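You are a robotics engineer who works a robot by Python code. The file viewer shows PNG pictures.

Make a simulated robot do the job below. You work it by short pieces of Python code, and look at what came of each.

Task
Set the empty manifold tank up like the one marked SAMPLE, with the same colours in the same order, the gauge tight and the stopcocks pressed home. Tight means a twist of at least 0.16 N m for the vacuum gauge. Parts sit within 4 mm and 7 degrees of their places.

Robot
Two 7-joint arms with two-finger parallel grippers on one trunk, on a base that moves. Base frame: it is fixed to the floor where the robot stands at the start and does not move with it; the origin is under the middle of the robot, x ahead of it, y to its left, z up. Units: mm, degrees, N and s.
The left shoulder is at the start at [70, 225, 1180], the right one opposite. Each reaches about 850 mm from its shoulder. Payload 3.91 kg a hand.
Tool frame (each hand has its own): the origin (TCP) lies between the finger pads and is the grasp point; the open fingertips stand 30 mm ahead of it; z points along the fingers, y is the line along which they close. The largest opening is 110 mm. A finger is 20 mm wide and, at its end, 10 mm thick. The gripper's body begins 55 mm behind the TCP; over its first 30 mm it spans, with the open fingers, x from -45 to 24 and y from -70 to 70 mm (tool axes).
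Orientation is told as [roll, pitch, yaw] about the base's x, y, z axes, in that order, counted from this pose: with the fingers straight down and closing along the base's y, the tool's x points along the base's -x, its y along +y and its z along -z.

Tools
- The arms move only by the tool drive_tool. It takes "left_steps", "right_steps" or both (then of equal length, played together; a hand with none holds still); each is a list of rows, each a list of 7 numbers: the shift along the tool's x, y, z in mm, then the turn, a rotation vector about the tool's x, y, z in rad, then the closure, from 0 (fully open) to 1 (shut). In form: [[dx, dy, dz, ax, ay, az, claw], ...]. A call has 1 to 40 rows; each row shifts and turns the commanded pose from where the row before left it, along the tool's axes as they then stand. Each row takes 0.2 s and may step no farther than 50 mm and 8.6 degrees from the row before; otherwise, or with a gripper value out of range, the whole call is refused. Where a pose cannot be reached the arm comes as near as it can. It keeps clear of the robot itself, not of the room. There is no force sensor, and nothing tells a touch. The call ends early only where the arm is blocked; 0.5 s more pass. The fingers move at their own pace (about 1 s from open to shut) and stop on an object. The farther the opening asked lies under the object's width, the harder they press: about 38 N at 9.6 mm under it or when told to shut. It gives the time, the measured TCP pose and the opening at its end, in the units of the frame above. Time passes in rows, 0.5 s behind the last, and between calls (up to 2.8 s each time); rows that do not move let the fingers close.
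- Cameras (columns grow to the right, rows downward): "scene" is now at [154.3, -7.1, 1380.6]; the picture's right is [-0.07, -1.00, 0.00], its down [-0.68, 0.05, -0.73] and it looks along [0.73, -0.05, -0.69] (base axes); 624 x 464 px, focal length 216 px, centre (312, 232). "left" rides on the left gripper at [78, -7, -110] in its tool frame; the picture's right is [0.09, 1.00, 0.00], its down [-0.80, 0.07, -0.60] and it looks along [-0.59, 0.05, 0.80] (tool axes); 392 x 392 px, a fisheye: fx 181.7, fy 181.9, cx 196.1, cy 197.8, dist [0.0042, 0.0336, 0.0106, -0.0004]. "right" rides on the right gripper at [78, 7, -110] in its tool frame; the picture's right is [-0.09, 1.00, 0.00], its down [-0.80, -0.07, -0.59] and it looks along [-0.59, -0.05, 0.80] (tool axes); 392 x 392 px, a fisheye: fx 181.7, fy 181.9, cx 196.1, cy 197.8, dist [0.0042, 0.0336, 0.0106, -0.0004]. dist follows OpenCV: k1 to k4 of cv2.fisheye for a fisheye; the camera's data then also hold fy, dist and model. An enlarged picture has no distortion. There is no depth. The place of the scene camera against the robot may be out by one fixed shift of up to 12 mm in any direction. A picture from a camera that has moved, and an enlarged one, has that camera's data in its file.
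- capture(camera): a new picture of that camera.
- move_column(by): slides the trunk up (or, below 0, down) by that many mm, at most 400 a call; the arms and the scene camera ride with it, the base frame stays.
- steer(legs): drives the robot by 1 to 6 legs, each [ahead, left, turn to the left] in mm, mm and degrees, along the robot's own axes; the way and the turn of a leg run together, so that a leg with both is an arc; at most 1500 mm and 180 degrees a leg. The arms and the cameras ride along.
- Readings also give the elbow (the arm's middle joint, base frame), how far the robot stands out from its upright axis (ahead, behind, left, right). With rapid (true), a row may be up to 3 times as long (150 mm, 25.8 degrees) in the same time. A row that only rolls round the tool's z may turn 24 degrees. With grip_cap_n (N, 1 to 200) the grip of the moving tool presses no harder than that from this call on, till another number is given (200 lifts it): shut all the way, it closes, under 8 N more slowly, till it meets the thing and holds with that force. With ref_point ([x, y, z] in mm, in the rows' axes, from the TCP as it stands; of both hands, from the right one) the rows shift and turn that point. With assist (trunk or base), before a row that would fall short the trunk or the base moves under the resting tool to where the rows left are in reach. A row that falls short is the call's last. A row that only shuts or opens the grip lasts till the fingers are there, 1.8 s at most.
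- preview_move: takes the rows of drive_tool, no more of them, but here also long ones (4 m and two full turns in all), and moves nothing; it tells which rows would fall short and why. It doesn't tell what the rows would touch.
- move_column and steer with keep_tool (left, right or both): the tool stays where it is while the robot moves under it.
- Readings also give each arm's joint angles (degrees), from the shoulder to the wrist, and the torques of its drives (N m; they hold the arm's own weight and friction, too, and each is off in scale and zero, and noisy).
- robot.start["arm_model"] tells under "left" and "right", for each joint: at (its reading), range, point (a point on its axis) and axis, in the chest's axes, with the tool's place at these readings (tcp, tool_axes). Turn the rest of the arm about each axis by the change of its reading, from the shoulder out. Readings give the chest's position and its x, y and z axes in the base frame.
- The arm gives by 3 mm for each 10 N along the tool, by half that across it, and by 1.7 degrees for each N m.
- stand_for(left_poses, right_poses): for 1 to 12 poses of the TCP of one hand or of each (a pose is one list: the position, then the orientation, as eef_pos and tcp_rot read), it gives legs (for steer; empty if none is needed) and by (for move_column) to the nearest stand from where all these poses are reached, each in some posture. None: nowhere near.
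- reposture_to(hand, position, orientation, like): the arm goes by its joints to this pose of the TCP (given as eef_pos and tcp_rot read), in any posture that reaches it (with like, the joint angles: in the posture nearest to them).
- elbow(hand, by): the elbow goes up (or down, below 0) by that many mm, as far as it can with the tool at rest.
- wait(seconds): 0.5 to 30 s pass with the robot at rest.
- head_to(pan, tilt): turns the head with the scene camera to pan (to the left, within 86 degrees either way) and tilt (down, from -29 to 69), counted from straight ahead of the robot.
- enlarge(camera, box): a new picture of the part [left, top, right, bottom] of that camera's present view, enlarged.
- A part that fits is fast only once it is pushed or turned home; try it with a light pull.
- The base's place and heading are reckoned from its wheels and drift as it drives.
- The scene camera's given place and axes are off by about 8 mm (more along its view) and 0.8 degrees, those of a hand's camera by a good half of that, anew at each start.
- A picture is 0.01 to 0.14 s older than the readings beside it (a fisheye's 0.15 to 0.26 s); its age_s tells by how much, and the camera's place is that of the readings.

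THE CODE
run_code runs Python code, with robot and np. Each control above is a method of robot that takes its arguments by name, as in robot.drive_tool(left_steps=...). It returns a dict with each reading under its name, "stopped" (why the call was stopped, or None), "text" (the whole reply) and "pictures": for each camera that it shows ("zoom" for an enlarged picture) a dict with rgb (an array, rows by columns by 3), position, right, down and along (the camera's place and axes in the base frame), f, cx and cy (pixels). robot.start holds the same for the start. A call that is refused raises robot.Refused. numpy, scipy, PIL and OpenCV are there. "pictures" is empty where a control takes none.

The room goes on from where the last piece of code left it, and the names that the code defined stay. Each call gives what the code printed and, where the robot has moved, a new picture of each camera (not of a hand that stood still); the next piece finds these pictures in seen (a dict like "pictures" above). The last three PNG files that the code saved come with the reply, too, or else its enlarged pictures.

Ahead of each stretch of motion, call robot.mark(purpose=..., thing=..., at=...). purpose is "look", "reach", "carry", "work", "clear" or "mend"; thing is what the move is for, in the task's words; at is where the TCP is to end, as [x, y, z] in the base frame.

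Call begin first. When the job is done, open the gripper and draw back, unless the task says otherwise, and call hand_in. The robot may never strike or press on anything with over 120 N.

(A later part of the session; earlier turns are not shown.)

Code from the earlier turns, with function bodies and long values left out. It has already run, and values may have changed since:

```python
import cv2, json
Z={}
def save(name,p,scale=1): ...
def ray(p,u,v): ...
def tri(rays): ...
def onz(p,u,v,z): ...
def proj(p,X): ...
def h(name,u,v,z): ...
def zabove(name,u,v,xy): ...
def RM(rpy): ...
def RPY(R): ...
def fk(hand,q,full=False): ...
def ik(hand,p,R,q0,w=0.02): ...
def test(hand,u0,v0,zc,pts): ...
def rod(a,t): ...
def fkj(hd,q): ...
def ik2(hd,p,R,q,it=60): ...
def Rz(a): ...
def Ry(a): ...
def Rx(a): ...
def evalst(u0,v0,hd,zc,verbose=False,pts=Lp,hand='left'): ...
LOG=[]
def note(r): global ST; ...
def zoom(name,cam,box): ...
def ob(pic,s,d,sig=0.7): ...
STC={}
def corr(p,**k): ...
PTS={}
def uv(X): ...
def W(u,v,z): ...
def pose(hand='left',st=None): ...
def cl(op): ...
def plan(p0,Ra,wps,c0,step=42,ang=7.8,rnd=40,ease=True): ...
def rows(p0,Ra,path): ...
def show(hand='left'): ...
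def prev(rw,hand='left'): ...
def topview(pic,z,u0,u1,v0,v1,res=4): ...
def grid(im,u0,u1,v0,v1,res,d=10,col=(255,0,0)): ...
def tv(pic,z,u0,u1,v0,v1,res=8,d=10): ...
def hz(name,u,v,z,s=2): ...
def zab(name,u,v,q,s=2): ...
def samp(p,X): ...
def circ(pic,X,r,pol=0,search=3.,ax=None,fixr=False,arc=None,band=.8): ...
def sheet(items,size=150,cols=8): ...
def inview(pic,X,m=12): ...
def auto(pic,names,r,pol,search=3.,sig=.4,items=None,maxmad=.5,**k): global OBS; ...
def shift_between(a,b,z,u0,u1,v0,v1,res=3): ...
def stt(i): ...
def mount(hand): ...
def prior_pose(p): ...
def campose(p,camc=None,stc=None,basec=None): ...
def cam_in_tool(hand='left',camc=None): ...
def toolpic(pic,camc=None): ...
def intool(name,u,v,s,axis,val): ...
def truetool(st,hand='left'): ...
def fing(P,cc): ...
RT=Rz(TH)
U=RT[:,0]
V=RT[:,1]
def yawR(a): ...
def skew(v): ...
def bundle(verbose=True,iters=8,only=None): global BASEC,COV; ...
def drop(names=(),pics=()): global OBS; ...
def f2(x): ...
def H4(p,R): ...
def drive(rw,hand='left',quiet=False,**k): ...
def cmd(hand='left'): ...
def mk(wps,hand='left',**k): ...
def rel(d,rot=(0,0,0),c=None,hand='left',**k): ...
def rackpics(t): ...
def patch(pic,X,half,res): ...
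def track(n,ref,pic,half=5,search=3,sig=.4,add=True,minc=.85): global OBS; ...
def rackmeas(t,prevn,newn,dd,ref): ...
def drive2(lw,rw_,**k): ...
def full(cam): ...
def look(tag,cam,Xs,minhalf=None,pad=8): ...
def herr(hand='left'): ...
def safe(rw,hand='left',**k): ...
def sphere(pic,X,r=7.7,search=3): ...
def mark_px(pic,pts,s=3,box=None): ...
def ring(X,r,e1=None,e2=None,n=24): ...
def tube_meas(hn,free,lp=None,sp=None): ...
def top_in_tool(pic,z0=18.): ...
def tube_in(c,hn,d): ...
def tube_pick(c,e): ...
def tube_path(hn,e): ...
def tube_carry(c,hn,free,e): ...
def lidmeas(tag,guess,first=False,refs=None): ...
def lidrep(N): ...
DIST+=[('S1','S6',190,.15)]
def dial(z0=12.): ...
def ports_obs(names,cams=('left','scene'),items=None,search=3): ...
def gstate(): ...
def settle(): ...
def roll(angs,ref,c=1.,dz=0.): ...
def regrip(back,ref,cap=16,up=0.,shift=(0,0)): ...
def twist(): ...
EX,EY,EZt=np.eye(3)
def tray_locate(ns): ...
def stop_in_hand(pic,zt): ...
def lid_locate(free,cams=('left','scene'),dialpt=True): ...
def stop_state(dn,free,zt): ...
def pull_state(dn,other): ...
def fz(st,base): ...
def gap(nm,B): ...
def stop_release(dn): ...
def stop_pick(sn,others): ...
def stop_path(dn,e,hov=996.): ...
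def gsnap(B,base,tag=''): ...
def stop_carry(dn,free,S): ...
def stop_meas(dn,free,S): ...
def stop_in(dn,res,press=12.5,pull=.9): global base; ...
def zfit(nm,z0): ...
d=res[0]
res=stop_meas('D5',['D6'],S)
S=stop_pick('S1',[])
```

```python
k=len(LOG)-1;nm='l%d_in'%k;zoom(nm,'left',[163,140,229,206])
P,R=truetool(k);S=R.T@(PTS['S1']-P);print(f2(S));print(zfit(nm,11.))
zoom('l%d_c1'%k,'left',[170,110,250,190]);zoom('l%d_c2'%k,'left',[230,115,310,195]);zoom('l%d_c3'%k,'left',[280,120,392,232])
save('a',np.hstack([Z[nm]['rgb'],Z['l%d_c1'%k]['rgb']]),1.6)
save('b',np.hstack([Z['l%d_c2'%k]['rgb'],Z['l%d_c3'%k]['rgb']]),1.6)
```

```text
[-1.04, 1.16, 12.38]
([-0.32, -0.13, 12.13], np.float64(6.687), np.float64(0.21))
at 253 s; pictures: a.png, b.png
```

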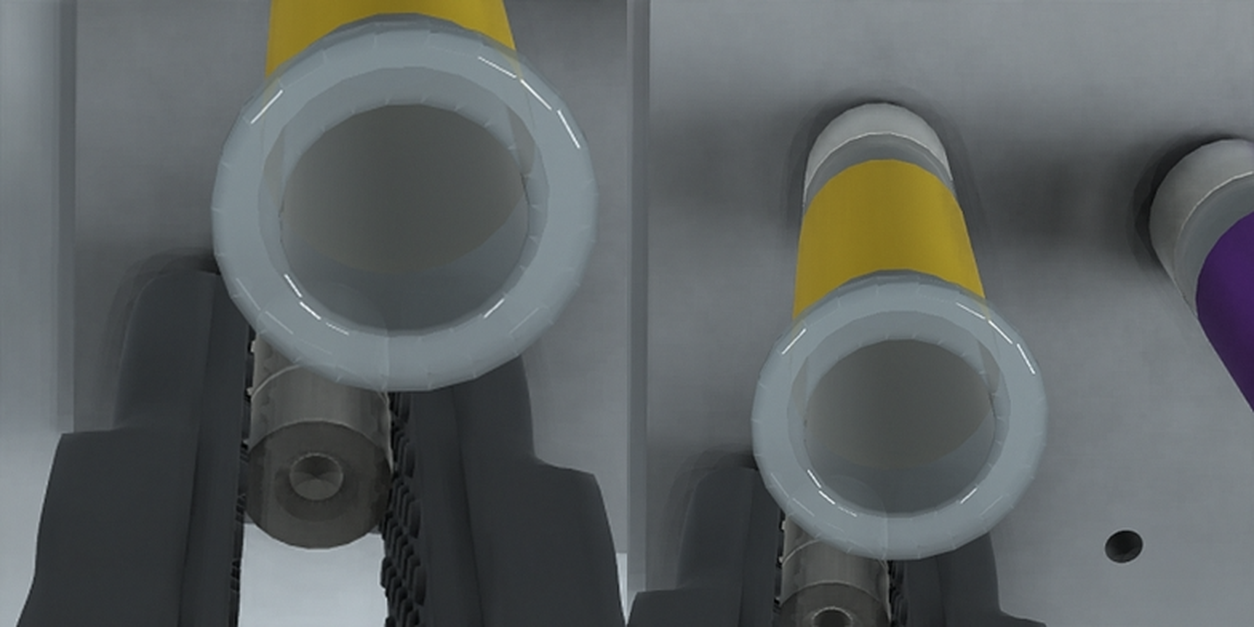

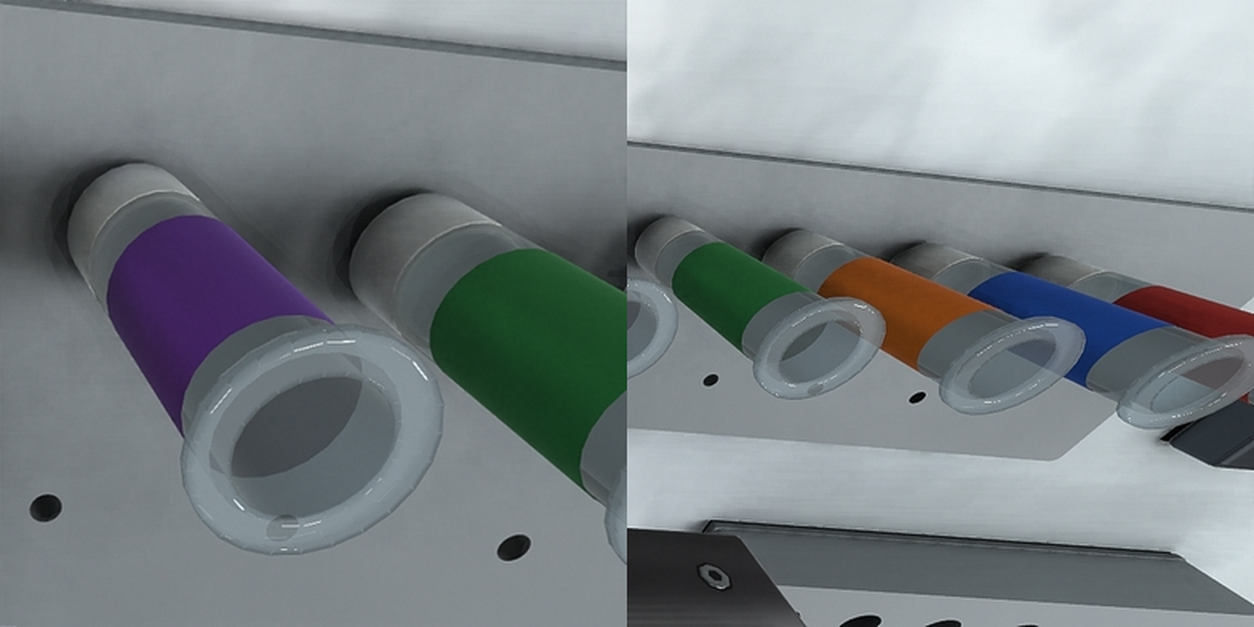

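```python
print({k:f2(uv(v)) for k,v in PTS.items()})
```

```text
{'s1': [634.1, -78.18, 839.15], 's2': [633.86, -116.17, 839.22], 's3': [633.66, -154.25, 839.23], 's4': [633.48, -192.2, 839.2], 's5': [633.3, -230.16, 839.12], 's6': [633.12, -268.1, 839.01], 'g': [654.95, -313.87, 845.43], 'cY': [677.8, -78.23, 879.3], 'cP': [677.7, -116.28, 879.19], 'cG': [677.51, -154.22, 879.17], 'cO': [677.41, -192.13, 879.18], 'cB': [677.5, -230.21, 879.32], 'cR': [677.43, -268.27, 879.5], 'tP': [526.06, -264.85, 905.15], 'p1': [786.97, -187.19, 842.24], 'p2': [816.88, -187.39, 842.33], 'p3': [847.18, -187.34, 841.89], 'pb': [900.27, -188.18, 844.02], 'p4': [950.22, -188.34, 842.9], 'p5': [980.74, -188.18, 842.23], 'p6': [1010.96, -188.29, 842.02], 'r1': [762.89, -80.92, 840.39], 'r2': [792.86, -81.08, 840.35], 'r3': [822.86, -81.21, 840.32], 'tG': [525.8, -302.73, 904.99], 'tY': [525.51, -340.77, 904.78], 'tB': [525.32, -378.73, 904.84], 'tO': [525.03, -416.73, 904.96], 'kTBL': [691.88, -413.63, 910.98], 'tR': [524.84, -454.84, 904.96], 'kTFR': [633.65, -678.62, 910.98], 'kTBR': [690.77, -677.74, 911.64], 'kFL': [635.06, -412.94, 817.32], 'kFR': [633.59, -678.17, 816.83], 'kBR': [690.85, -678.15, 816.28], 'kBL': [692.17, -413.05, 816.64], 'r4': [926.83, -81.69, 840.12], 'r5': [956.85, -81.81, 840.12], 'r6': [986.91, -81.96, 840.03], 'hNR': [867.13, -93.25, 907.97], 'hNL': [867.39, -70.72, 908.29], 'hFR': [882.06, -92.72, 907.93], 'hFL': [881.52, -70.46, 908.79], 'lNR': [766.08, -216.19, 832.93], 'lNL': [766.76, -158.9, 833.15], 'lFL': [1032.43, -159.89, 832.24], 'q1': [663.59, -433.49, 970.07], 'q2': [663.53, -463.52, 970.11], 'q3': [663.42, -493.49, 969.9], 'q4': [663.02, -597.41, 969.54], 'q5': [662.91, -627.39, 969.43], 'q6': [662.79, -657.42, 969.22], 'w1': [665.05, -433.65, 954.82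], 'w2': [664.95, -463.65, 954.6], 'w3': [664.87, -493.66, 954.41], 'w4': [664.54, -597.69, 953.92], 'w5': [664.46, -627.68, 953.75], 'w6': [664.38, -657.66, 953.57], 'x1': [664.52, -434.24, 951.48], 'x2': [664.17, -464.3, 951.66], 'x3': [663.83, -494.34, 951.84], 'x4': [662.61, -598.36, 952.65], 'x5': [662.28, -628.32, 952.86], 'x6': [661.93, -658.26, 953.02], 'y1': [663.94, -434.3, 940.96], 'y2': [663.75, -464.33, 940.96], 'y3': [663.56, -494.33, 940.95], 'y4': [662.89, -598.3, 941.1], 'y5': [662.7, -628.28, 941.1], 'y6': [662.53, -658.27, 941.06], 'h1': [662.99, -434.43, 858.01], 'h2': [662.79, -464.42, 858.0], 'h3': [662.6, -494.45, 858.02], 'h4': [661.83, -598.44, 858.18], 'h5': [661.64, -628.37, 858.23], 'h6': [661.42, -658.4, 858.19], 'lFR': [1033.27, -216.13, 830.1], 'sT1': [844.43, -279.93, 908.12], 'sT2': [958.43, -246.88, 907.32], 'sB1': [857.79, -286.66, 926.18], 'sB2': [951.66, -259.4, 925.64], 'P1': [787.32, -186.88, 842.92], 'P2': [817.32, -187.03, 842.9], 'P3': [847.33, -187.17, 842.83], 'P4': [951.33, -187.71, 842.72], 'P5': [981.33, -187.86, 842.7], 'P6': [1011.33, -188.0, 842.63], 'PB': [899.39, -187.44, 845.01], 'b1': [536.59, -251.48, 790.88], 'b2': [525.89, -302.9, 835.14], 'b3': [525.67, -340.89, 835.11], 'b4': [525.42, -378.89, 835.15], 'b5': [525.17, -416.9, 835.15], 'b6': [524.93, -454.89, 835.14], 'A1': [662.16, -433.93, 974.39], 'A2': [662.22, -463.89, 974.38], 'A3': [662.34, -493.91, 974.28], 'A4': [662.91, -597.91, 973.38], 'A5': [663.09, -627.91, 973.21], 'A6': [663.27, -657.93, 973.07], 'kTFL': [634.43, -413.04, 911.16], 'B1': [663.24, -434.69, 957.43], 'B2': [662.98, -464.66, 957.36], 'B3': [662.75, -494.68, 957.39], 'B4': [662.33, -598.67, 956.81], 'B5': [662.16, -628.65, 956.75], 'B6': [661.94, -658.67, 956.71], 'C1': [663.31, -433.91,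 947.1], 'C2': [663.14, -463.91, 947.02], 'C3': [662.97, -493.91, 946.98], 'C4': [662.47, -597.93, 946.89], 'C5': [662.29, -627.95, 946.93], 'C6': [662.1, -657.93, 946.96], 'D1': [663.28, -433.85, 947.12], 'D2': [663.1, -463.86, 947.12], 'D3': [662.93, -493.85, 947.13], 'D4': [662.35, -597.84, 947.19], 'D5': [662.18, -627.84, 947.24], 'D6': [662.02, -657.84, 947.25], 'GF': [654.99, -314.03, 845.49], 'S1': [634.22, -78.02, 839.89], 'S2': [634.02, -116.01, 839.92], 'S3': [633.81, -154.02, 839.93], 'S4': [633.62, -192.04, 839.95], 'S5': [633.43, -230.01, 839.89], 'S6': [633.21, -267.98, 839.93], 'FY': [677.83, -78.26, 879.25], 'FP': [677.73, -116.31, 879.14], 'FG': [677.54, -154.25, 879.11], 'FO': [677.45, -192.17, 879.13], 'FB': [677.54, -230.24, 879.27], 'FR': [677.46, -268.3, 879.45], 'GD': [662.67, -545.82, 979.71]}
at 253 s; pictures: none, as the robot has not moved
```

```python
S=np.array([-.5,-.1,12.45])
EPORT=np.array([-1.5+S[0]+.2,-1.3,2.0])
for i in range(1,7):PTS['K%d'%i]=PTS['D%d'%i]+[0,0,26.0]
res=stop_carry('D6',[],S)
print(zfit('l%d_in'%(len(LOG)-1),11.))
```

```text
left t 257.3 uvz [663.94, -658.03, 999.5] rpy [0.1, 0.0, 179.9] open 12.5 q [95.3, -4.6, -114.5, 68.6, -68.1, 13.6, 6.7] tau [16.59, 1.38, 5.16, -3.5, -0.1, 0.0, -0.03] chest z 1341.8 stopped None
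   read-cmd [0.12, -1.5, 4.05] [-0.1, 0.0, 0.25]
stc {'left': [0.55, 0.35, 0.47, -0.01, 0.03, -0.01], 'scene': [-0.01, 0.03, -0.01, -0.0, -0.0, -0.0]}
true [662.18, -658.02, 999.24] [0.07, -0.06, 179.72] true-cmd [-1.64, -1.48, 3.79]
top [-0.56, -0.09, 12.45] bottom [-0.38, 0.18, 38.45] (np.float64(0.13), np.float64(0.09)) port seen at [0.17, -0.25, 0.0] tip-port [-0.41, -0.27, 4.55]
([-0.51, -0.09, 12.38], np.float64(6.673), np.float64(0.13))
at 258 s; pictures: scene, left, a.png
```

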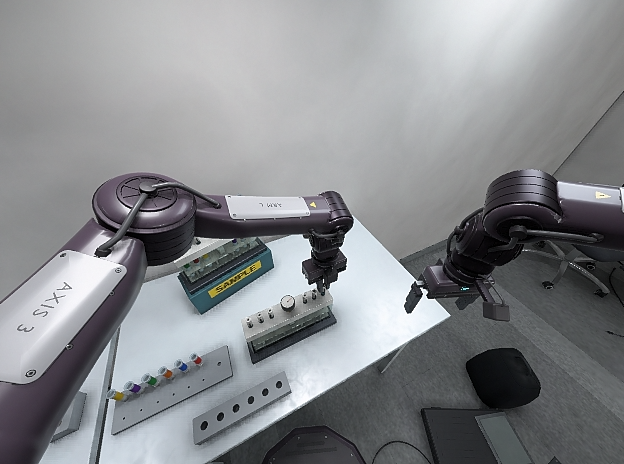

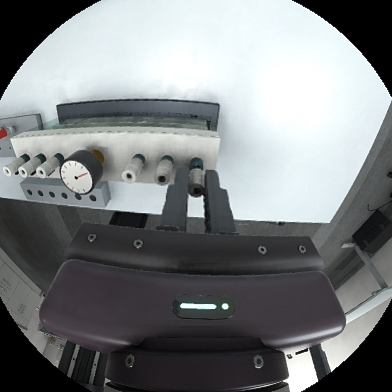

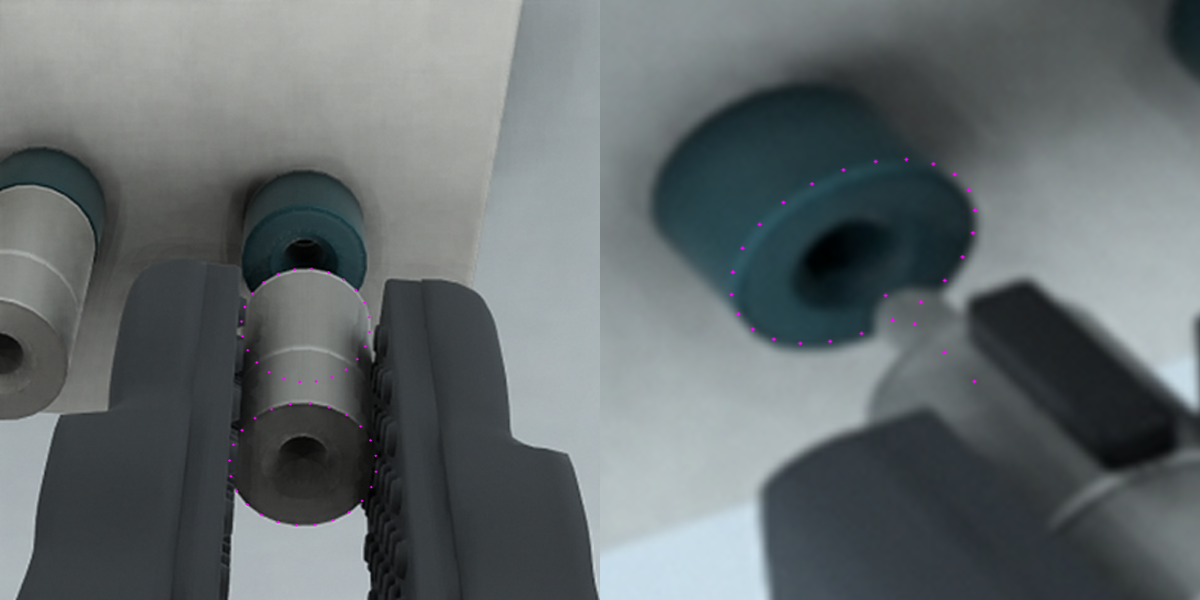

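```python
ok=stop_in('D6',res,press=12.,pull=1.6);print(ok)
```

```text
left t 259.7 uvz [663.61, -658.33, 985.2] rpy [0.2, 0.0, 180.0] open 12.4 q [93.4, -6.1, -116.7, 65.5, -66.1, 14.0, 5.8] tau [4.7, 1.07, -1.54, -2.43, 0.83, -0.66, -0.1] chest z 1345.3 stopped None
   read-cmd [-0.63, -2.06, 15.3] [-0.2, 0.0, 0.35]
pressed gap [-0.33, 0.04] slip -0.12 F [3.97, -4.31, -30.37] [3.6, -4.42, -31.82] read-cmd [-0.63, -2.06, 15.3]
left t 261.6 uvz [663.74, -658.27, 985.3] rpy [0.1, -0.1, 179.9] open 12.4 q [93.7, -5.1, -116.1, 67.3, -66.2, 13.4, 6.4] tau [18.34, 2.29, 4.95, -4.13, -0.7, -0.36, -0.11] chest z 1345.7 stopped None
   read-cmd [-0.5, -2.01, 1.8] [-0.1, 0.1, 0.25]
pull gap [-0.28, 0.05] slip -0.16 F [2.55, 1.32, 1.76] [2.12, 1.69, 2.59] read-cmd [-0.88, -1.1, 3.0]
True
at 262 s; pictures: scene, left, b.png
```

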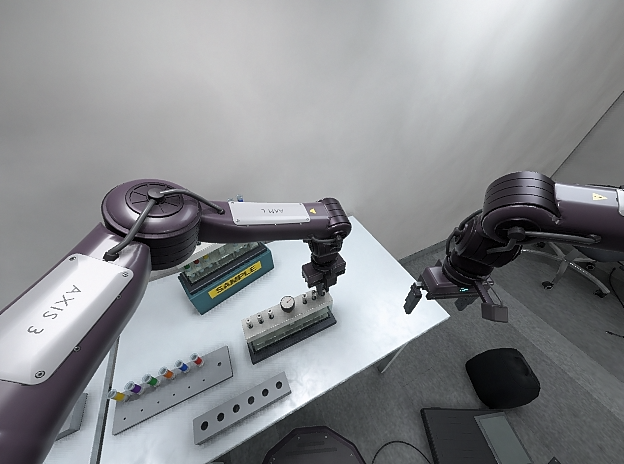

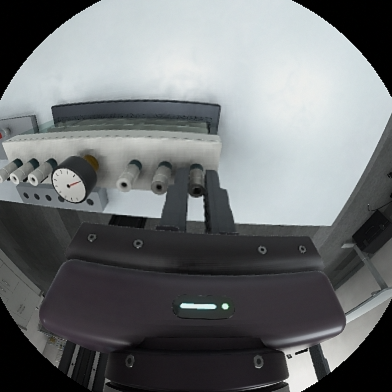

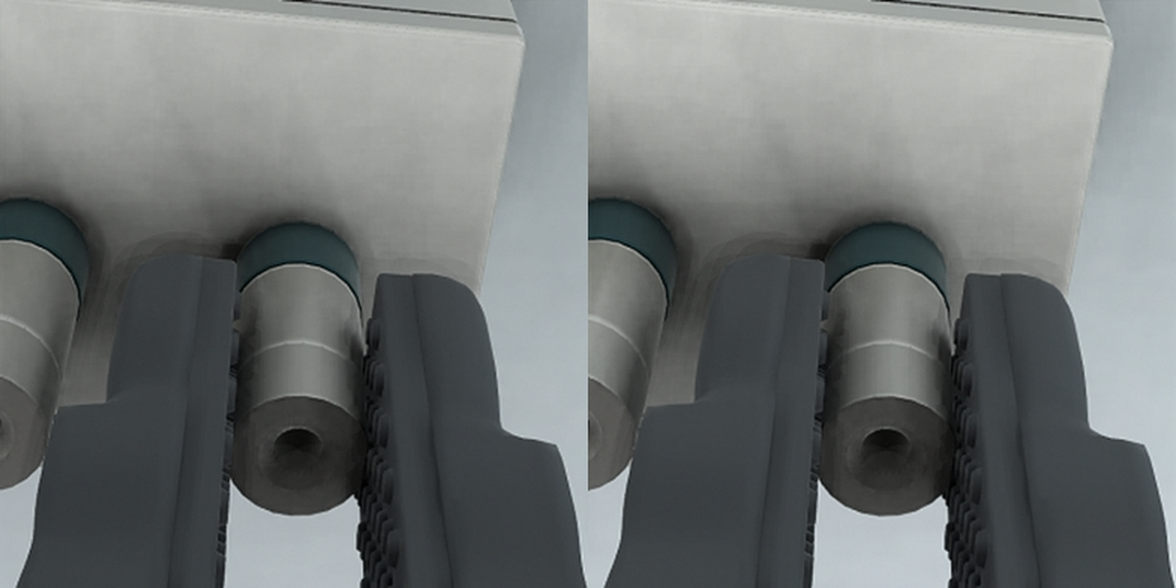

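```python
k=[n for n in Z if n.endswith('_c1') and Z[n]['st']>140][0];k2=k[:-1]+'2';print(k)
ims=[]
for nm,c in ((k,'FY'),(k2,'FP'),(k2,'FG')):
    p=corr(nm);X0=PTS[c].copy()
    f=circ(nm,X0-[0,0,1.],10.5,0,2,band=.8) if c!='FG' else None
    if f:print(c,'flange',f2(uv(f['X'])),round(f['r'],2),round(f['mad'],2));X0[:2]=f['X'][:2]
    az=np.degrees(np.arctan2(*uv(p['position']-X0)[[1,0]]))
    # edge strength along the axis for rings of the barrel's radius
    for r in (7.5,8.):
        zs=np.arange(808,872,.25);an=np.radians(az+np.arange(-40,41,4.));D=np.cos(an)[:,None]*U+np.sin(an)[:,None]*V
        col=np.array([samp(p,np.r_[X0[:2],z]+r*D)[0].mean(0) for z in zs]);g=np.linalg.norm(col[3:]-col[:-3],axis=1)
        pk=[(float(zs[i]+.375),int(g[i])) for i in range(2,len(g)-2) if g[i]==g[max(0,i-6):i+7].max() and g[i]>14];print(c,r,pk)
    pts=[]
    for z,r in ((878.2,10.5),(814.5,7.5),(826,7.5)):pts+=ring(np.r_[X0[:2],z],r,n=36)
    ims.append(mark_px(nm,pts,2))
save('a',np.hstack(ims[:2]))
p,R=cmd()
for a in (-90.35,):
    Rc=yawR(a);print(f2(RT.T@Rc[:,0]))
    wp=[(p+[0,0,45],None,None),(W(668,-400,1025),yawR(-130),None),(W(677,-230,945),Rc,None),(W(677,-230,893),Rc,None)]
    print(robot.preview_move(left_steps=mk(wp,step=42,rnd=20))['text'][:400])
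print([ (j['range']) for j in robot.start['arm_model']['left']['joints']] if 'joints' in robot.start['arm_model']['left'] else robot.start['arm_model']['left'])
```

```text
l149_c1
FY flange [677.82, -77.91, 878.25] 10.28 0.76
FY 7.5 [(810.875, 47), (824.625, 61), (834.375, 31), (865.875, 46)]
FY 8.0 [(813.375, 51), (827.125, 61), (836.625, 34), (867.625, 50)]
FP flange [677.77, -116.73, 878.14] 10.4 0.33
FP 7.5 [(812.375, 55), (825.875, 59), (835.875, 48), (866.875, 50)]
FP 8.0 [(813.875, 58), (827.375, 59), (837.125, 49), (867.875, 53)]
FG 7.5 [(814.875, 41), (827.875, 21), (838.125, 51), (868.625, 51)]
FG 8.0 [(815.625, 43), (828.875, 23), (838.875, 47), (869.375, 49)]
[0.01, 1.0, 0.0]
every row is in reach
{'at': [131.14, 36.39, -119.62, 96.27, -83.77, 31.39, 143.05], 'range': [[-66.0, 170.0], [-23.0, 147.0], [-147.0, 147.0], [2.0, 144.0], [-84.0, 84.0], [-115.0, 115.0], [-172.0, 172.0]], 'point': [[65.4, 155.0, 0.4], [65.4, 225.0, 0.4], [119.8, 278.4, 48.3], [260.9, 389.0, 159.4], [457.9, 182.5, 144.8], [489.5, 206.0, 81.0], [489.9, 206.0, 26.0]], 'axis': [[0.0, -1.0, 0.0], [-0.6608, 0.0, 0.7505], [-0.6042, -0.5932, -0.532], [0.3544, 0.3979, -0.8462], [-0.6786, -0.5132, -0.5255], [-0.6012, 0.7991, -0.0042], [-0.0069, 0.0, 1.0]], 'slides': [False, False, False, False, False, False, False], 'tcp': [490.8, 206.0, -109.0], 'tool_axes': [[-1.0, 0.0, -0.0069], [0.0, 1.0, 0.0], [0.0069, 0.0, -1.0]]}
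at 262 s; pictures: scene, a.png
```

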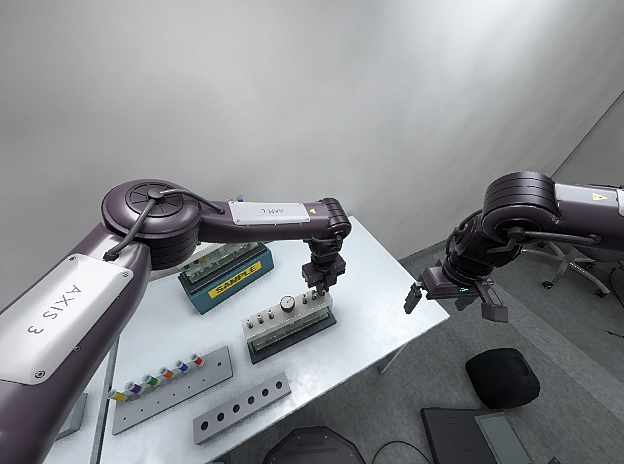

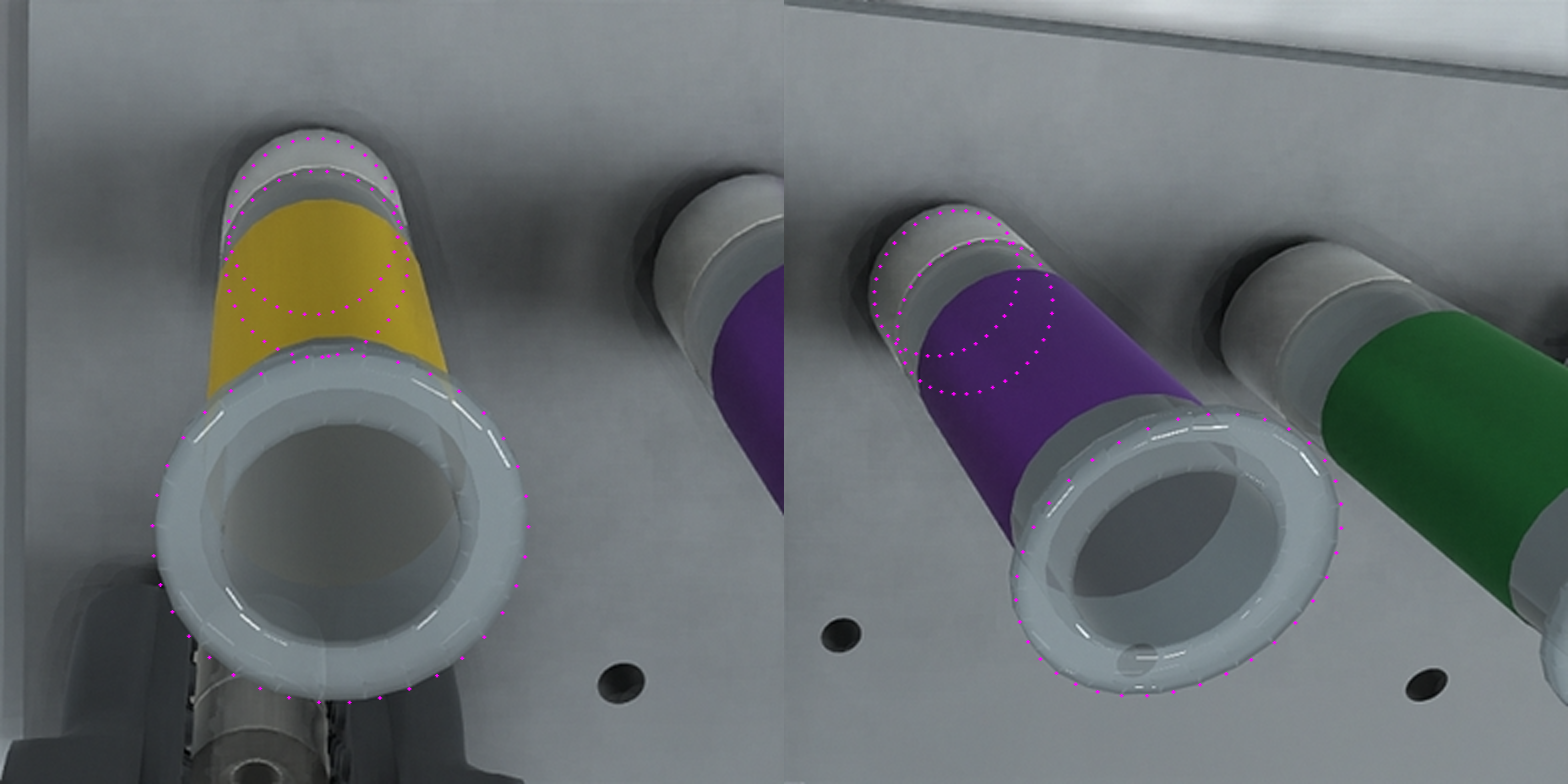

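```python
stop_release('D6')
RC=yawR(-90.35)
def cart_reach(fn,e):
    t=uv(PTS[fn]);g=np.r_[t[:2],890.5]-e;q=uv(cmd()[0])
    robot.mark(purpose='reach',thing='cartridge',at=W(t[0],t[1],890.5).tolist())
    wp=[(W(q[0],q[1],1030),None,cl(19)),(W(668,-400,1026),yawR(-128),cl(30)),(W(g[0],g[1],940),RC,cl(38)),(W(*g),RC,cl(34))]
    return safe(mk(wp,step=40,rnd=20))
cart_reach('FB',np.array([-1.2,-1.2,1.8]));settle()
k=len(LOG)-1;zoom('l%d_in'%k,'left',[158,132,234,208]);zoom('l%d_w'%k,'left',[130,60,262,192])
P,R=truetool(k);print(f2(R.T@(PTS['FB']-P)))
save('a',np.hstack([mark_px('l%d_in'%k,ring(PTS['FB']-[0,0,1],10.3),2),mark_px('l%d_w'%k,sum([ring(PTS[n]-[0,0,1],10.3) for n in ('FB','FO','FG')],[]),2)]))
```

```text
left t 268.1 uvz [678.13, -230.52, 891.7] rpy [-0.1, 0.1, -90.0] open 33.1 q [85.9, 71.0, -123.6, 109.7, -54.4, -13.1, 56.8] tau [8.7, 0.94, 4.71, 0.12, -0.33, 0.12, -0.04] chest z 1340.5 stopped None
   read-cmd [-0.61, -1.47, 3.0] [0.1, 0.1, 0.35]
[0.07, -0.05, 12.17]
at 269 s; pictures: scene, left, a.png
```

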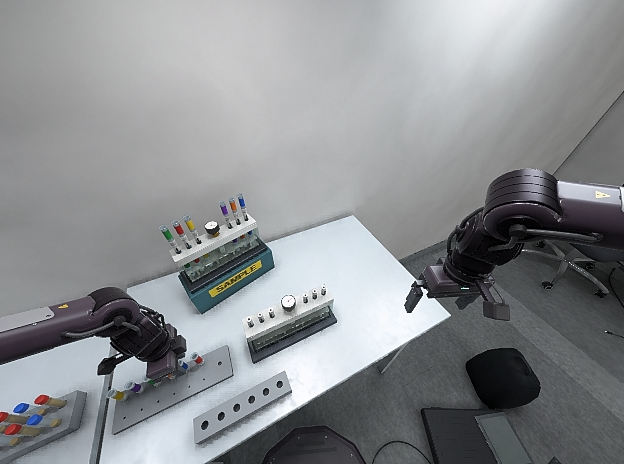

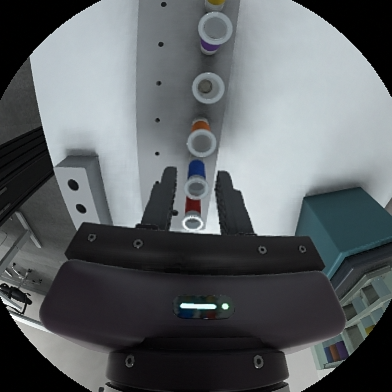

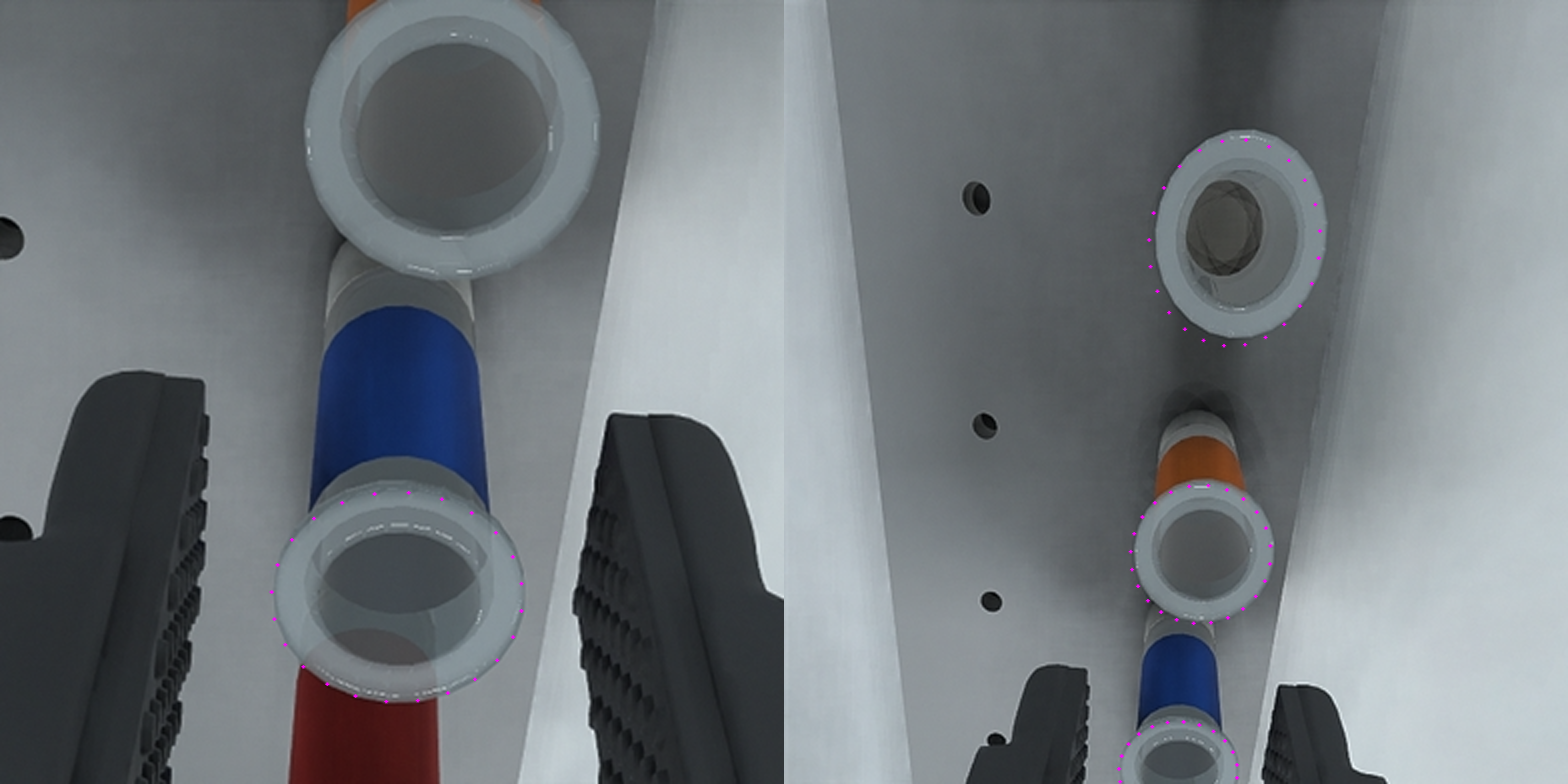

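```python
def rim(nm,z,x0=0.):
    p=toolpic(nm);c=circ(p,np.array([x0,0,z]),10.45,0,5,ax=(EX,EY),fixr=False,band=.7);return c
c=rim('l%d_in'%k,13.);print(f2(c['X']),c['r'],c['mad'])
if abs(c['X'][1])<1.:
    drive([[0,0,0,0,0,0,1.]],grip_cap_n=25);settle()
    k=len(LOG)-1;zoom('l%d_in'%k,'left',[158,132,234,208]);c=rim('l%d_in'%k,13.);print(f2(c['X']),c['r'],c['mad'],ST['left_opening'])
    r2=look('t','right',[PTS['FB']-[0,0,30]],minhalf=22);r3=look('t','scene',[PTS['FB']-[0,0,30]],minhalf=30)
    save('a',np.hstack([Z['l%d_in'%k]['rgb'],Z[r2]['rgb']]),2)
```

```text
[0.21, 0.14, 13.0] 10.343185268380264 0.3818725229993543
left t 270.0 uvz [677.96, -230.13, 892.0] rpy [-0.1, 0.0, -90.0] open 18.7 q [85.9, 71.2, -123.6, 109.7, -54.4, -13.1, 56.7] tau [8.82, 0.39, 4.82, -0.31, -0.24, 0.12, -0.1] chest z 1340.5 stopped None
   read-cmd [-0.78, -1.08, 3.3] [0.0, 0.1, 0.35]
[-0.3, 0.01, 13.0] 10.436542893050868 0.6698440128239873 18.7
at 271 s; pictures: scene, left, a.png
```

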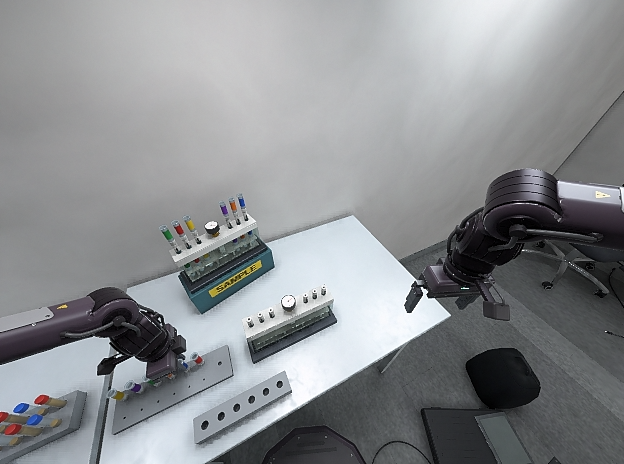

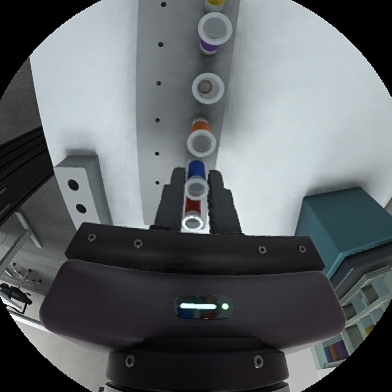

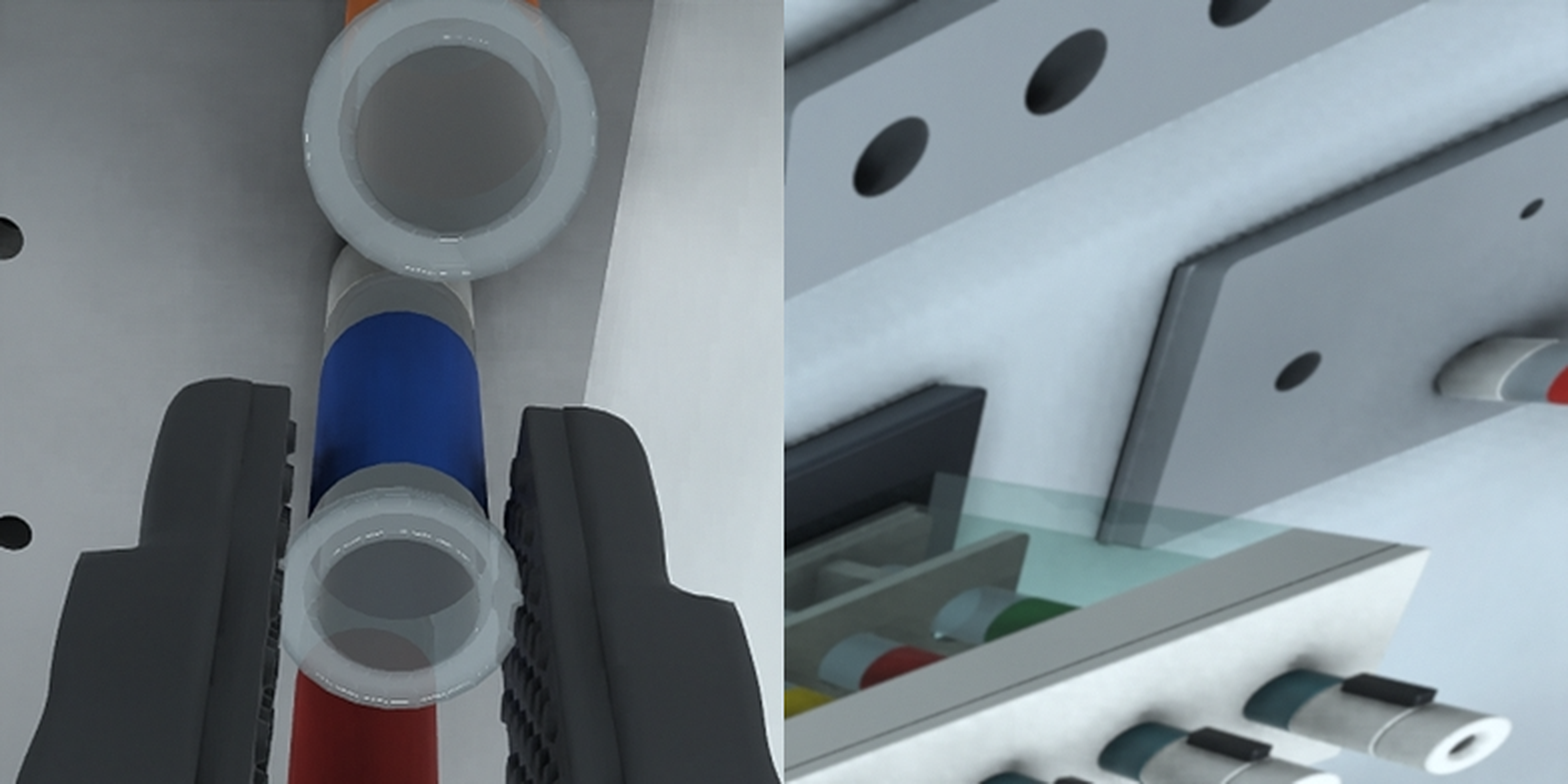

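```python
def cart_path(kn,e,hov,zr):
    q=uv(cmd()[0]);t=np.r_[uv(PTS[kn])[:2],uv(PTS[kn])[2]+hov+zr+73.3]-e
    top=(1068 if t[1]<-520 else 1063)+zr
    wp=[(W(q[0],q[1],972+zr),None,None)]
    if t[1]<-450: wp+=[(W(668,-385,top),None,None)]
    return wp+[(W(t[0],t[1]+(8 if t[1]<-450 else 22),top),None,None),(W(*t),None,None)]
robot.mark(purpose='carry',thing='blue cartridge',at=(PTS['K6']+[0,0,78]).tolist())
safe(mk(cart_path('K6',np.array([-1.2,-1.4,2.6]),5.,13.),step=34,rnd=18));settle()
k=len(LOG)-1;nm='l%d_in'%k;zoom(nm,'left',[163,136,229,202])
r2=look('t','right',[PTS['K6']+[0,0,10]],minhalf=30);r3=look('t','scene',[PTS['K6']+[0,0,30]],minhalf=30)
save('a',np.hstack([Z[nm]['rgb'],Z[r2]['rgb']]),2);save('b',Z[r3]['rgb'],1.3)
```

```text
left t 275.3 uvz [660.51, -658.26, 1063.6] rpy [-0.1, 0.1, -90.0] open 18.7 q [104.0, -3.5, -113.0, 73.2, -70.8, 20.0, 99.2] tau [16.07, 2.69, 5.47, -4.09, -0.18, 0.09, -0.08] chest z 1343.8 stopped None
   read-cmd [-2.71, -1.82, 1.65] [0.1, 0.1, 0.35]
at 276 s; pictures: scene, left, a.png, b.png
```

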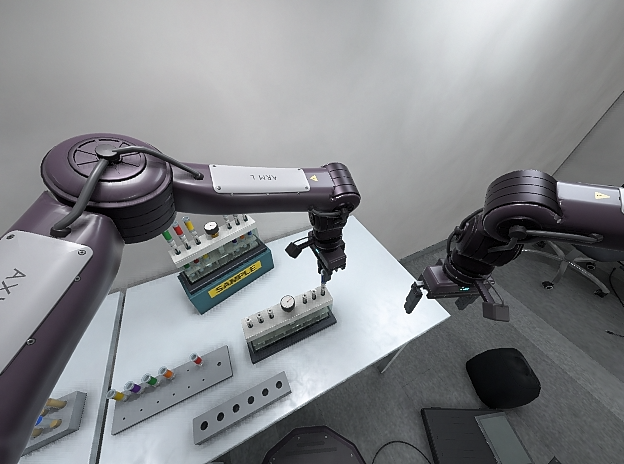

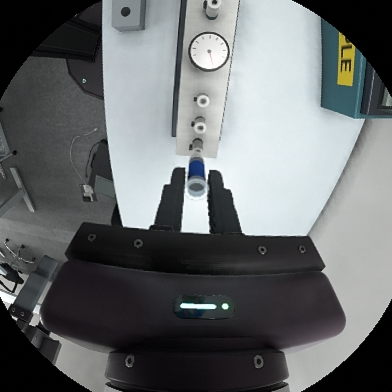

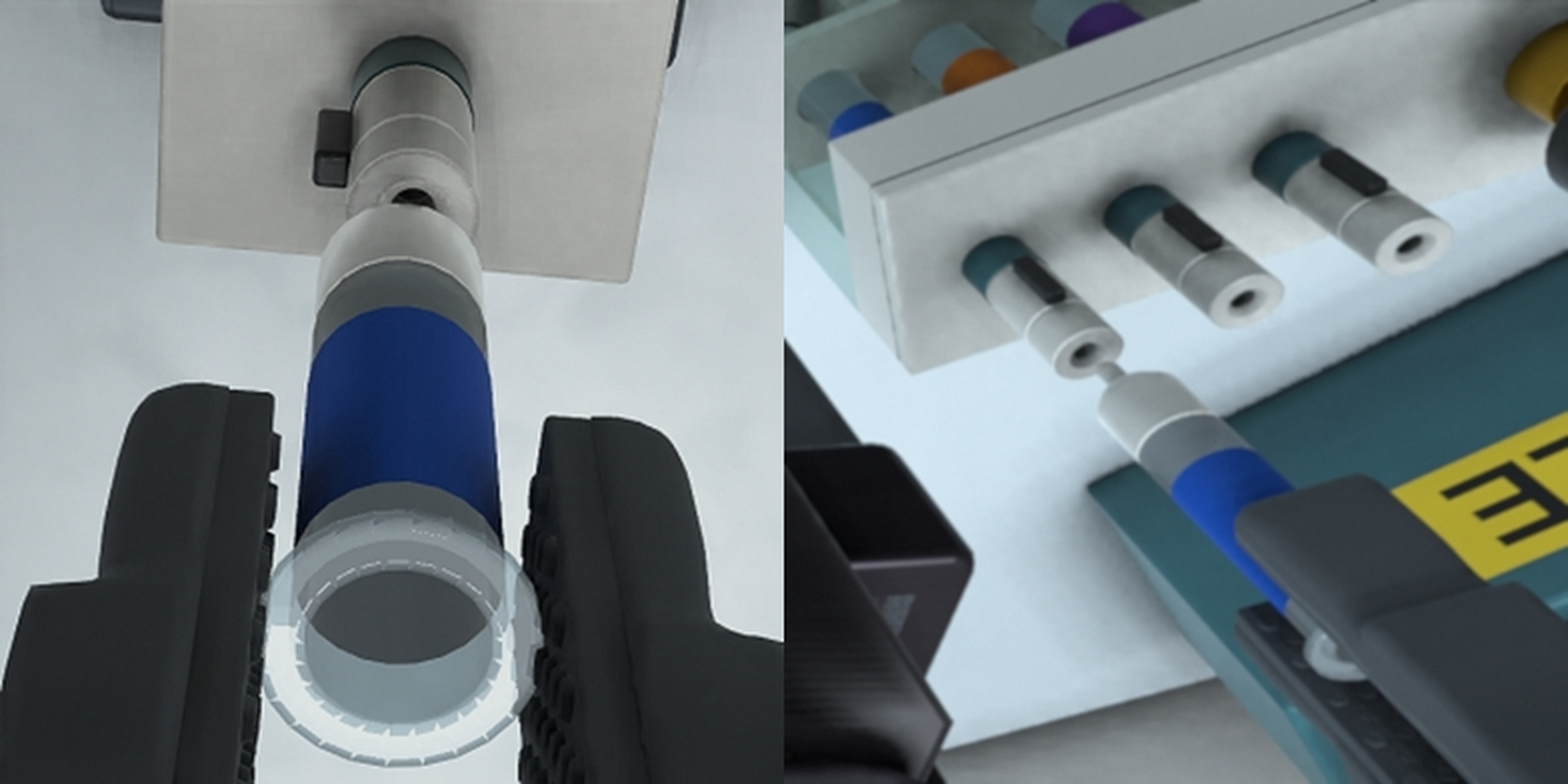

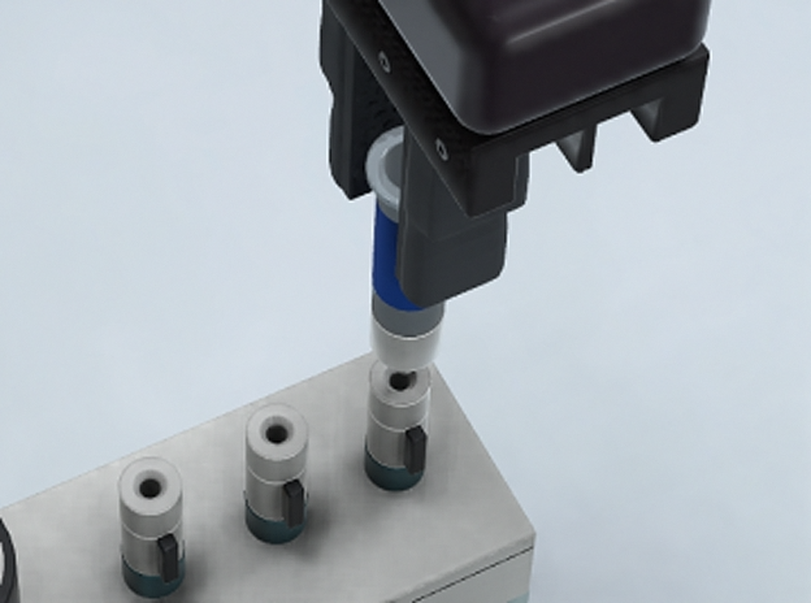

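```python
NK=['K%d'%i for i in range(1,7)]
for i in range(1,7):
    if not any(d[0]=='K%d'%i for d in DIST):DIST.append(('K%d'%i,'D%d'%i,26.0,.4))
def k_locate(free,cams=('left','scene','right')):
    k=len(LOG)-1
    for cam in cams:
        for grp in (NK[:3],NK[3:]):
            g=[n for n in grp if n in free and inview(full(cam),PTS[n],14)]
            if g:auto(look('k'+g[0],cam,[PTS[n] for n in g],pad=12),g,6.75,0,2.5,sig=.4 if cam!='right' else .6,band=.6,fixr=True,maxmad=.4)
        if inview(full(cam),PTS['GD'],25):auto(look('gd',cam,[PTS['GD']],pad=24),['GD'],17.5,-1,2.5,sig=.3 if cam!='right' else .5,maxmad=.3)
    bundle(verbose=False,iters=4);print('stc',{c:f2(STC.get((c,k),np.zeros(6))) for c in cams});return herr()
def cart_in_hand(nm,zr,r=8.,fixr=True):
    p=toolpic(nm);out=[];X=np.array([0,0,zr])
    im=cv2.resize(np.ascontiguousarray(p['rgb']),None,fx=2,fy=2,interpolation=cv2.INTER_CUBIC)
    for dz,rr in ((10.3,r),(41.3,r),(51.,r),(64.3,r)):
        c=circ(p,np.r_[X[:2],zr+dz],rr,0,1.6,ax=(EX,EY),fixr=fixr,arc=np.arange(-66,67,3.),band=.5)
        if c is None: print('none',dz);continue
        out.append(np.r_[c['X'],c['r'],c['mad']]);X=c['X']
        for Y in ring(c['X'],c['r'],EX,EY):
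            q=proj(p,Y)*2-.5;cv2.circle(im,(int(q[0]*16),int(q[1]*16)),18,(255,0,255),-1,cv2.LINE_AA,4)
    return np.array(out),im
k_locate(NK[:5]);print({n:f2(uv(PTS[n])) for n in NK})
o,im=cart_in_hand(nm,13.);print(np.round(o,2))
o2,_=cart_in_hand(nm,13.,fixr=False);print(np.round(o2,2))
save('a',im,1.2)
```

```text
skip r162_kK4 K5 (np.float64(6.75), np.float64(0.48))
stc {'left': [0.33, 0.16, 0.25, -0.01, -0.01, 0.03], 'scene': [0.06, 0.02, 0.0, -0.0, 0.0, -0.01], 'right': [0.28, 0.06, -0.4, -0.01, 0.05, -0.01]}
true [660.72, -658.48, 1064.24] [-0.14, 0.09, -90.22] true-cmd [-2.5, -2.04, 2.29]
{'K1': [663.28, -433.85, 973.12], 'K2': [663.1, -463.86, 973.12], 'K3': [662.85, -493.8, 973.21], 'K4': [662.34, -597.84, 973.08], 'K5': [662.13, -627.87, 973.03], 'K6': [662.02, -657.84, 973.25]}
[[-0.6  0.1 23.3  8.   0.1]
 [-0.9  0.2 54.3  8.   0.1]
 [-0.9  0.3 64.   8.   0.1]
 [-0.9  0.3 77.3  8.   0.1]]
[[-0.6  0.1 23.3  8.   0.1]
 [-1.   0.2 54.3  8.   0.1]
 [-0.8  0.3 64.   7.9  0.1]
 [-0.8  0.3 77.3  7.9  0.1]]
at 276 s; pictures: a.png
```

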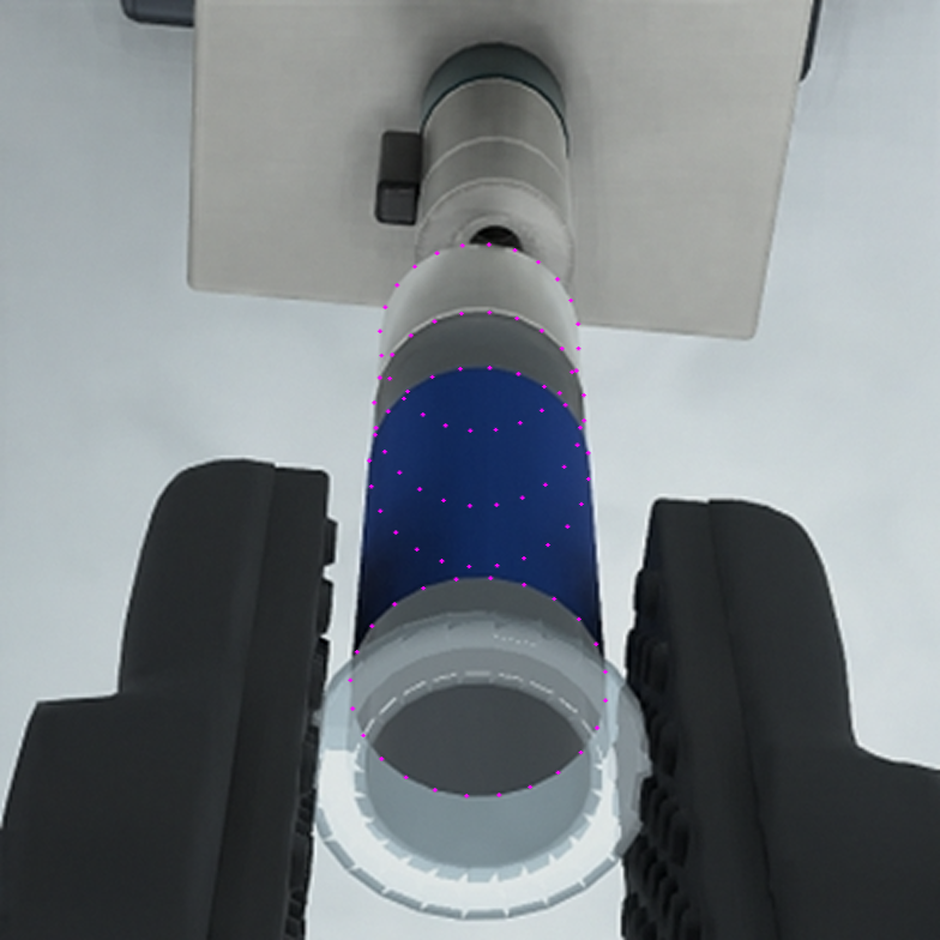

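```python
def cart_meas(kn,free,zr):
    k=len(LOG)-1;nm='l%d_in'%k;zoom(nm,'left',[163,136,229,202])
    k_locate(free);o,im=cart_in_hand(nm,zr);P,R=truetool(k)
    A=np.polyfit(o[:,2],o[:,:2],1);ax=lambda z:np.r_[A[0]*z+A[1],z]
    B=o[-1,:3];tip=B+np.r_[A[0]*9,9]
    c=circ(nm,PTS[kn]-[0,0,26],6.75,0,1.2,fixr=True,arc=np.arange(24,157,3.),band=.5)
    c2=circ(nm,PTS[kn],6.75,0,1.,fixr=True,arc=np.arange(24,157,3.),band=.5)
    d=uv(P+R@tip-PTS[kn])
    print('rings',np.round(o,2).tolist(),'\nlean',f2(np.degrees(uv(R@np.r_[A[0],1])[:2])),'foot seen at',f2(uv(c['X']-PTS[kn])),'top seen at',None if c2 is None else f2(uv(c2['X']-PTS[kn])),'tip-top',f2(d))
    r2=look('t','right',[PTS[kn]+[0,0,10]],minhalf=22);r3=look('t','scene',[PTS[kn]+[0,0,10]],minhalf=22)
    pts=ring(PTS[kn],6.75)+ring(P+R@B,8.)+ring(P+R@tip,2.,n=8)
    save('a',np.hstack([cv2.resize(im,(520,520)),mark_px(r2,pts,5,(PTS[kn]+[0,0,7],520)),mark_px(r3,pts,5,(PTS[kn]+[0,0,7],520))]))
    return d,B
res=cart_meas('K6',NK[:5],13.)
```

```text
skip s162_kK1 K2 (np.float64(6.75), np.float64(0.46))
stc {'left': [0.37, 0.25, 0.18, -0.01, 0.0, 0.02], 'scene': [0.06, 0.02, 0.01, -0.0, 0.01, -0.0], 'right': [0.33, 0.07, -0.38, -0.01, 0.05, -0.02]}
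true [660.78, -658.51, 1064.35] [-0.14, 0.08, -90.21] true-cmd [-2.44, -2.07, 2.4]
rings [[-0.59, 0.1, 23.3, 8.0, 0.14], [-0.9, 0.24, 54.3, 8.0, 0.11], [-0.89, 0.27, 64.0, 8.0, 0.13], [-0.91, 0.29, 77.3, 8.0, 0.09]] 
lean [0.07, -0.27] foot seen at [0.01, 0.01, -26.0] top seen at [-0.01, 0.22, 0.0] tip-top [-1.13, -1.51, 4.8]
at 276 s; pictures: a.png
```

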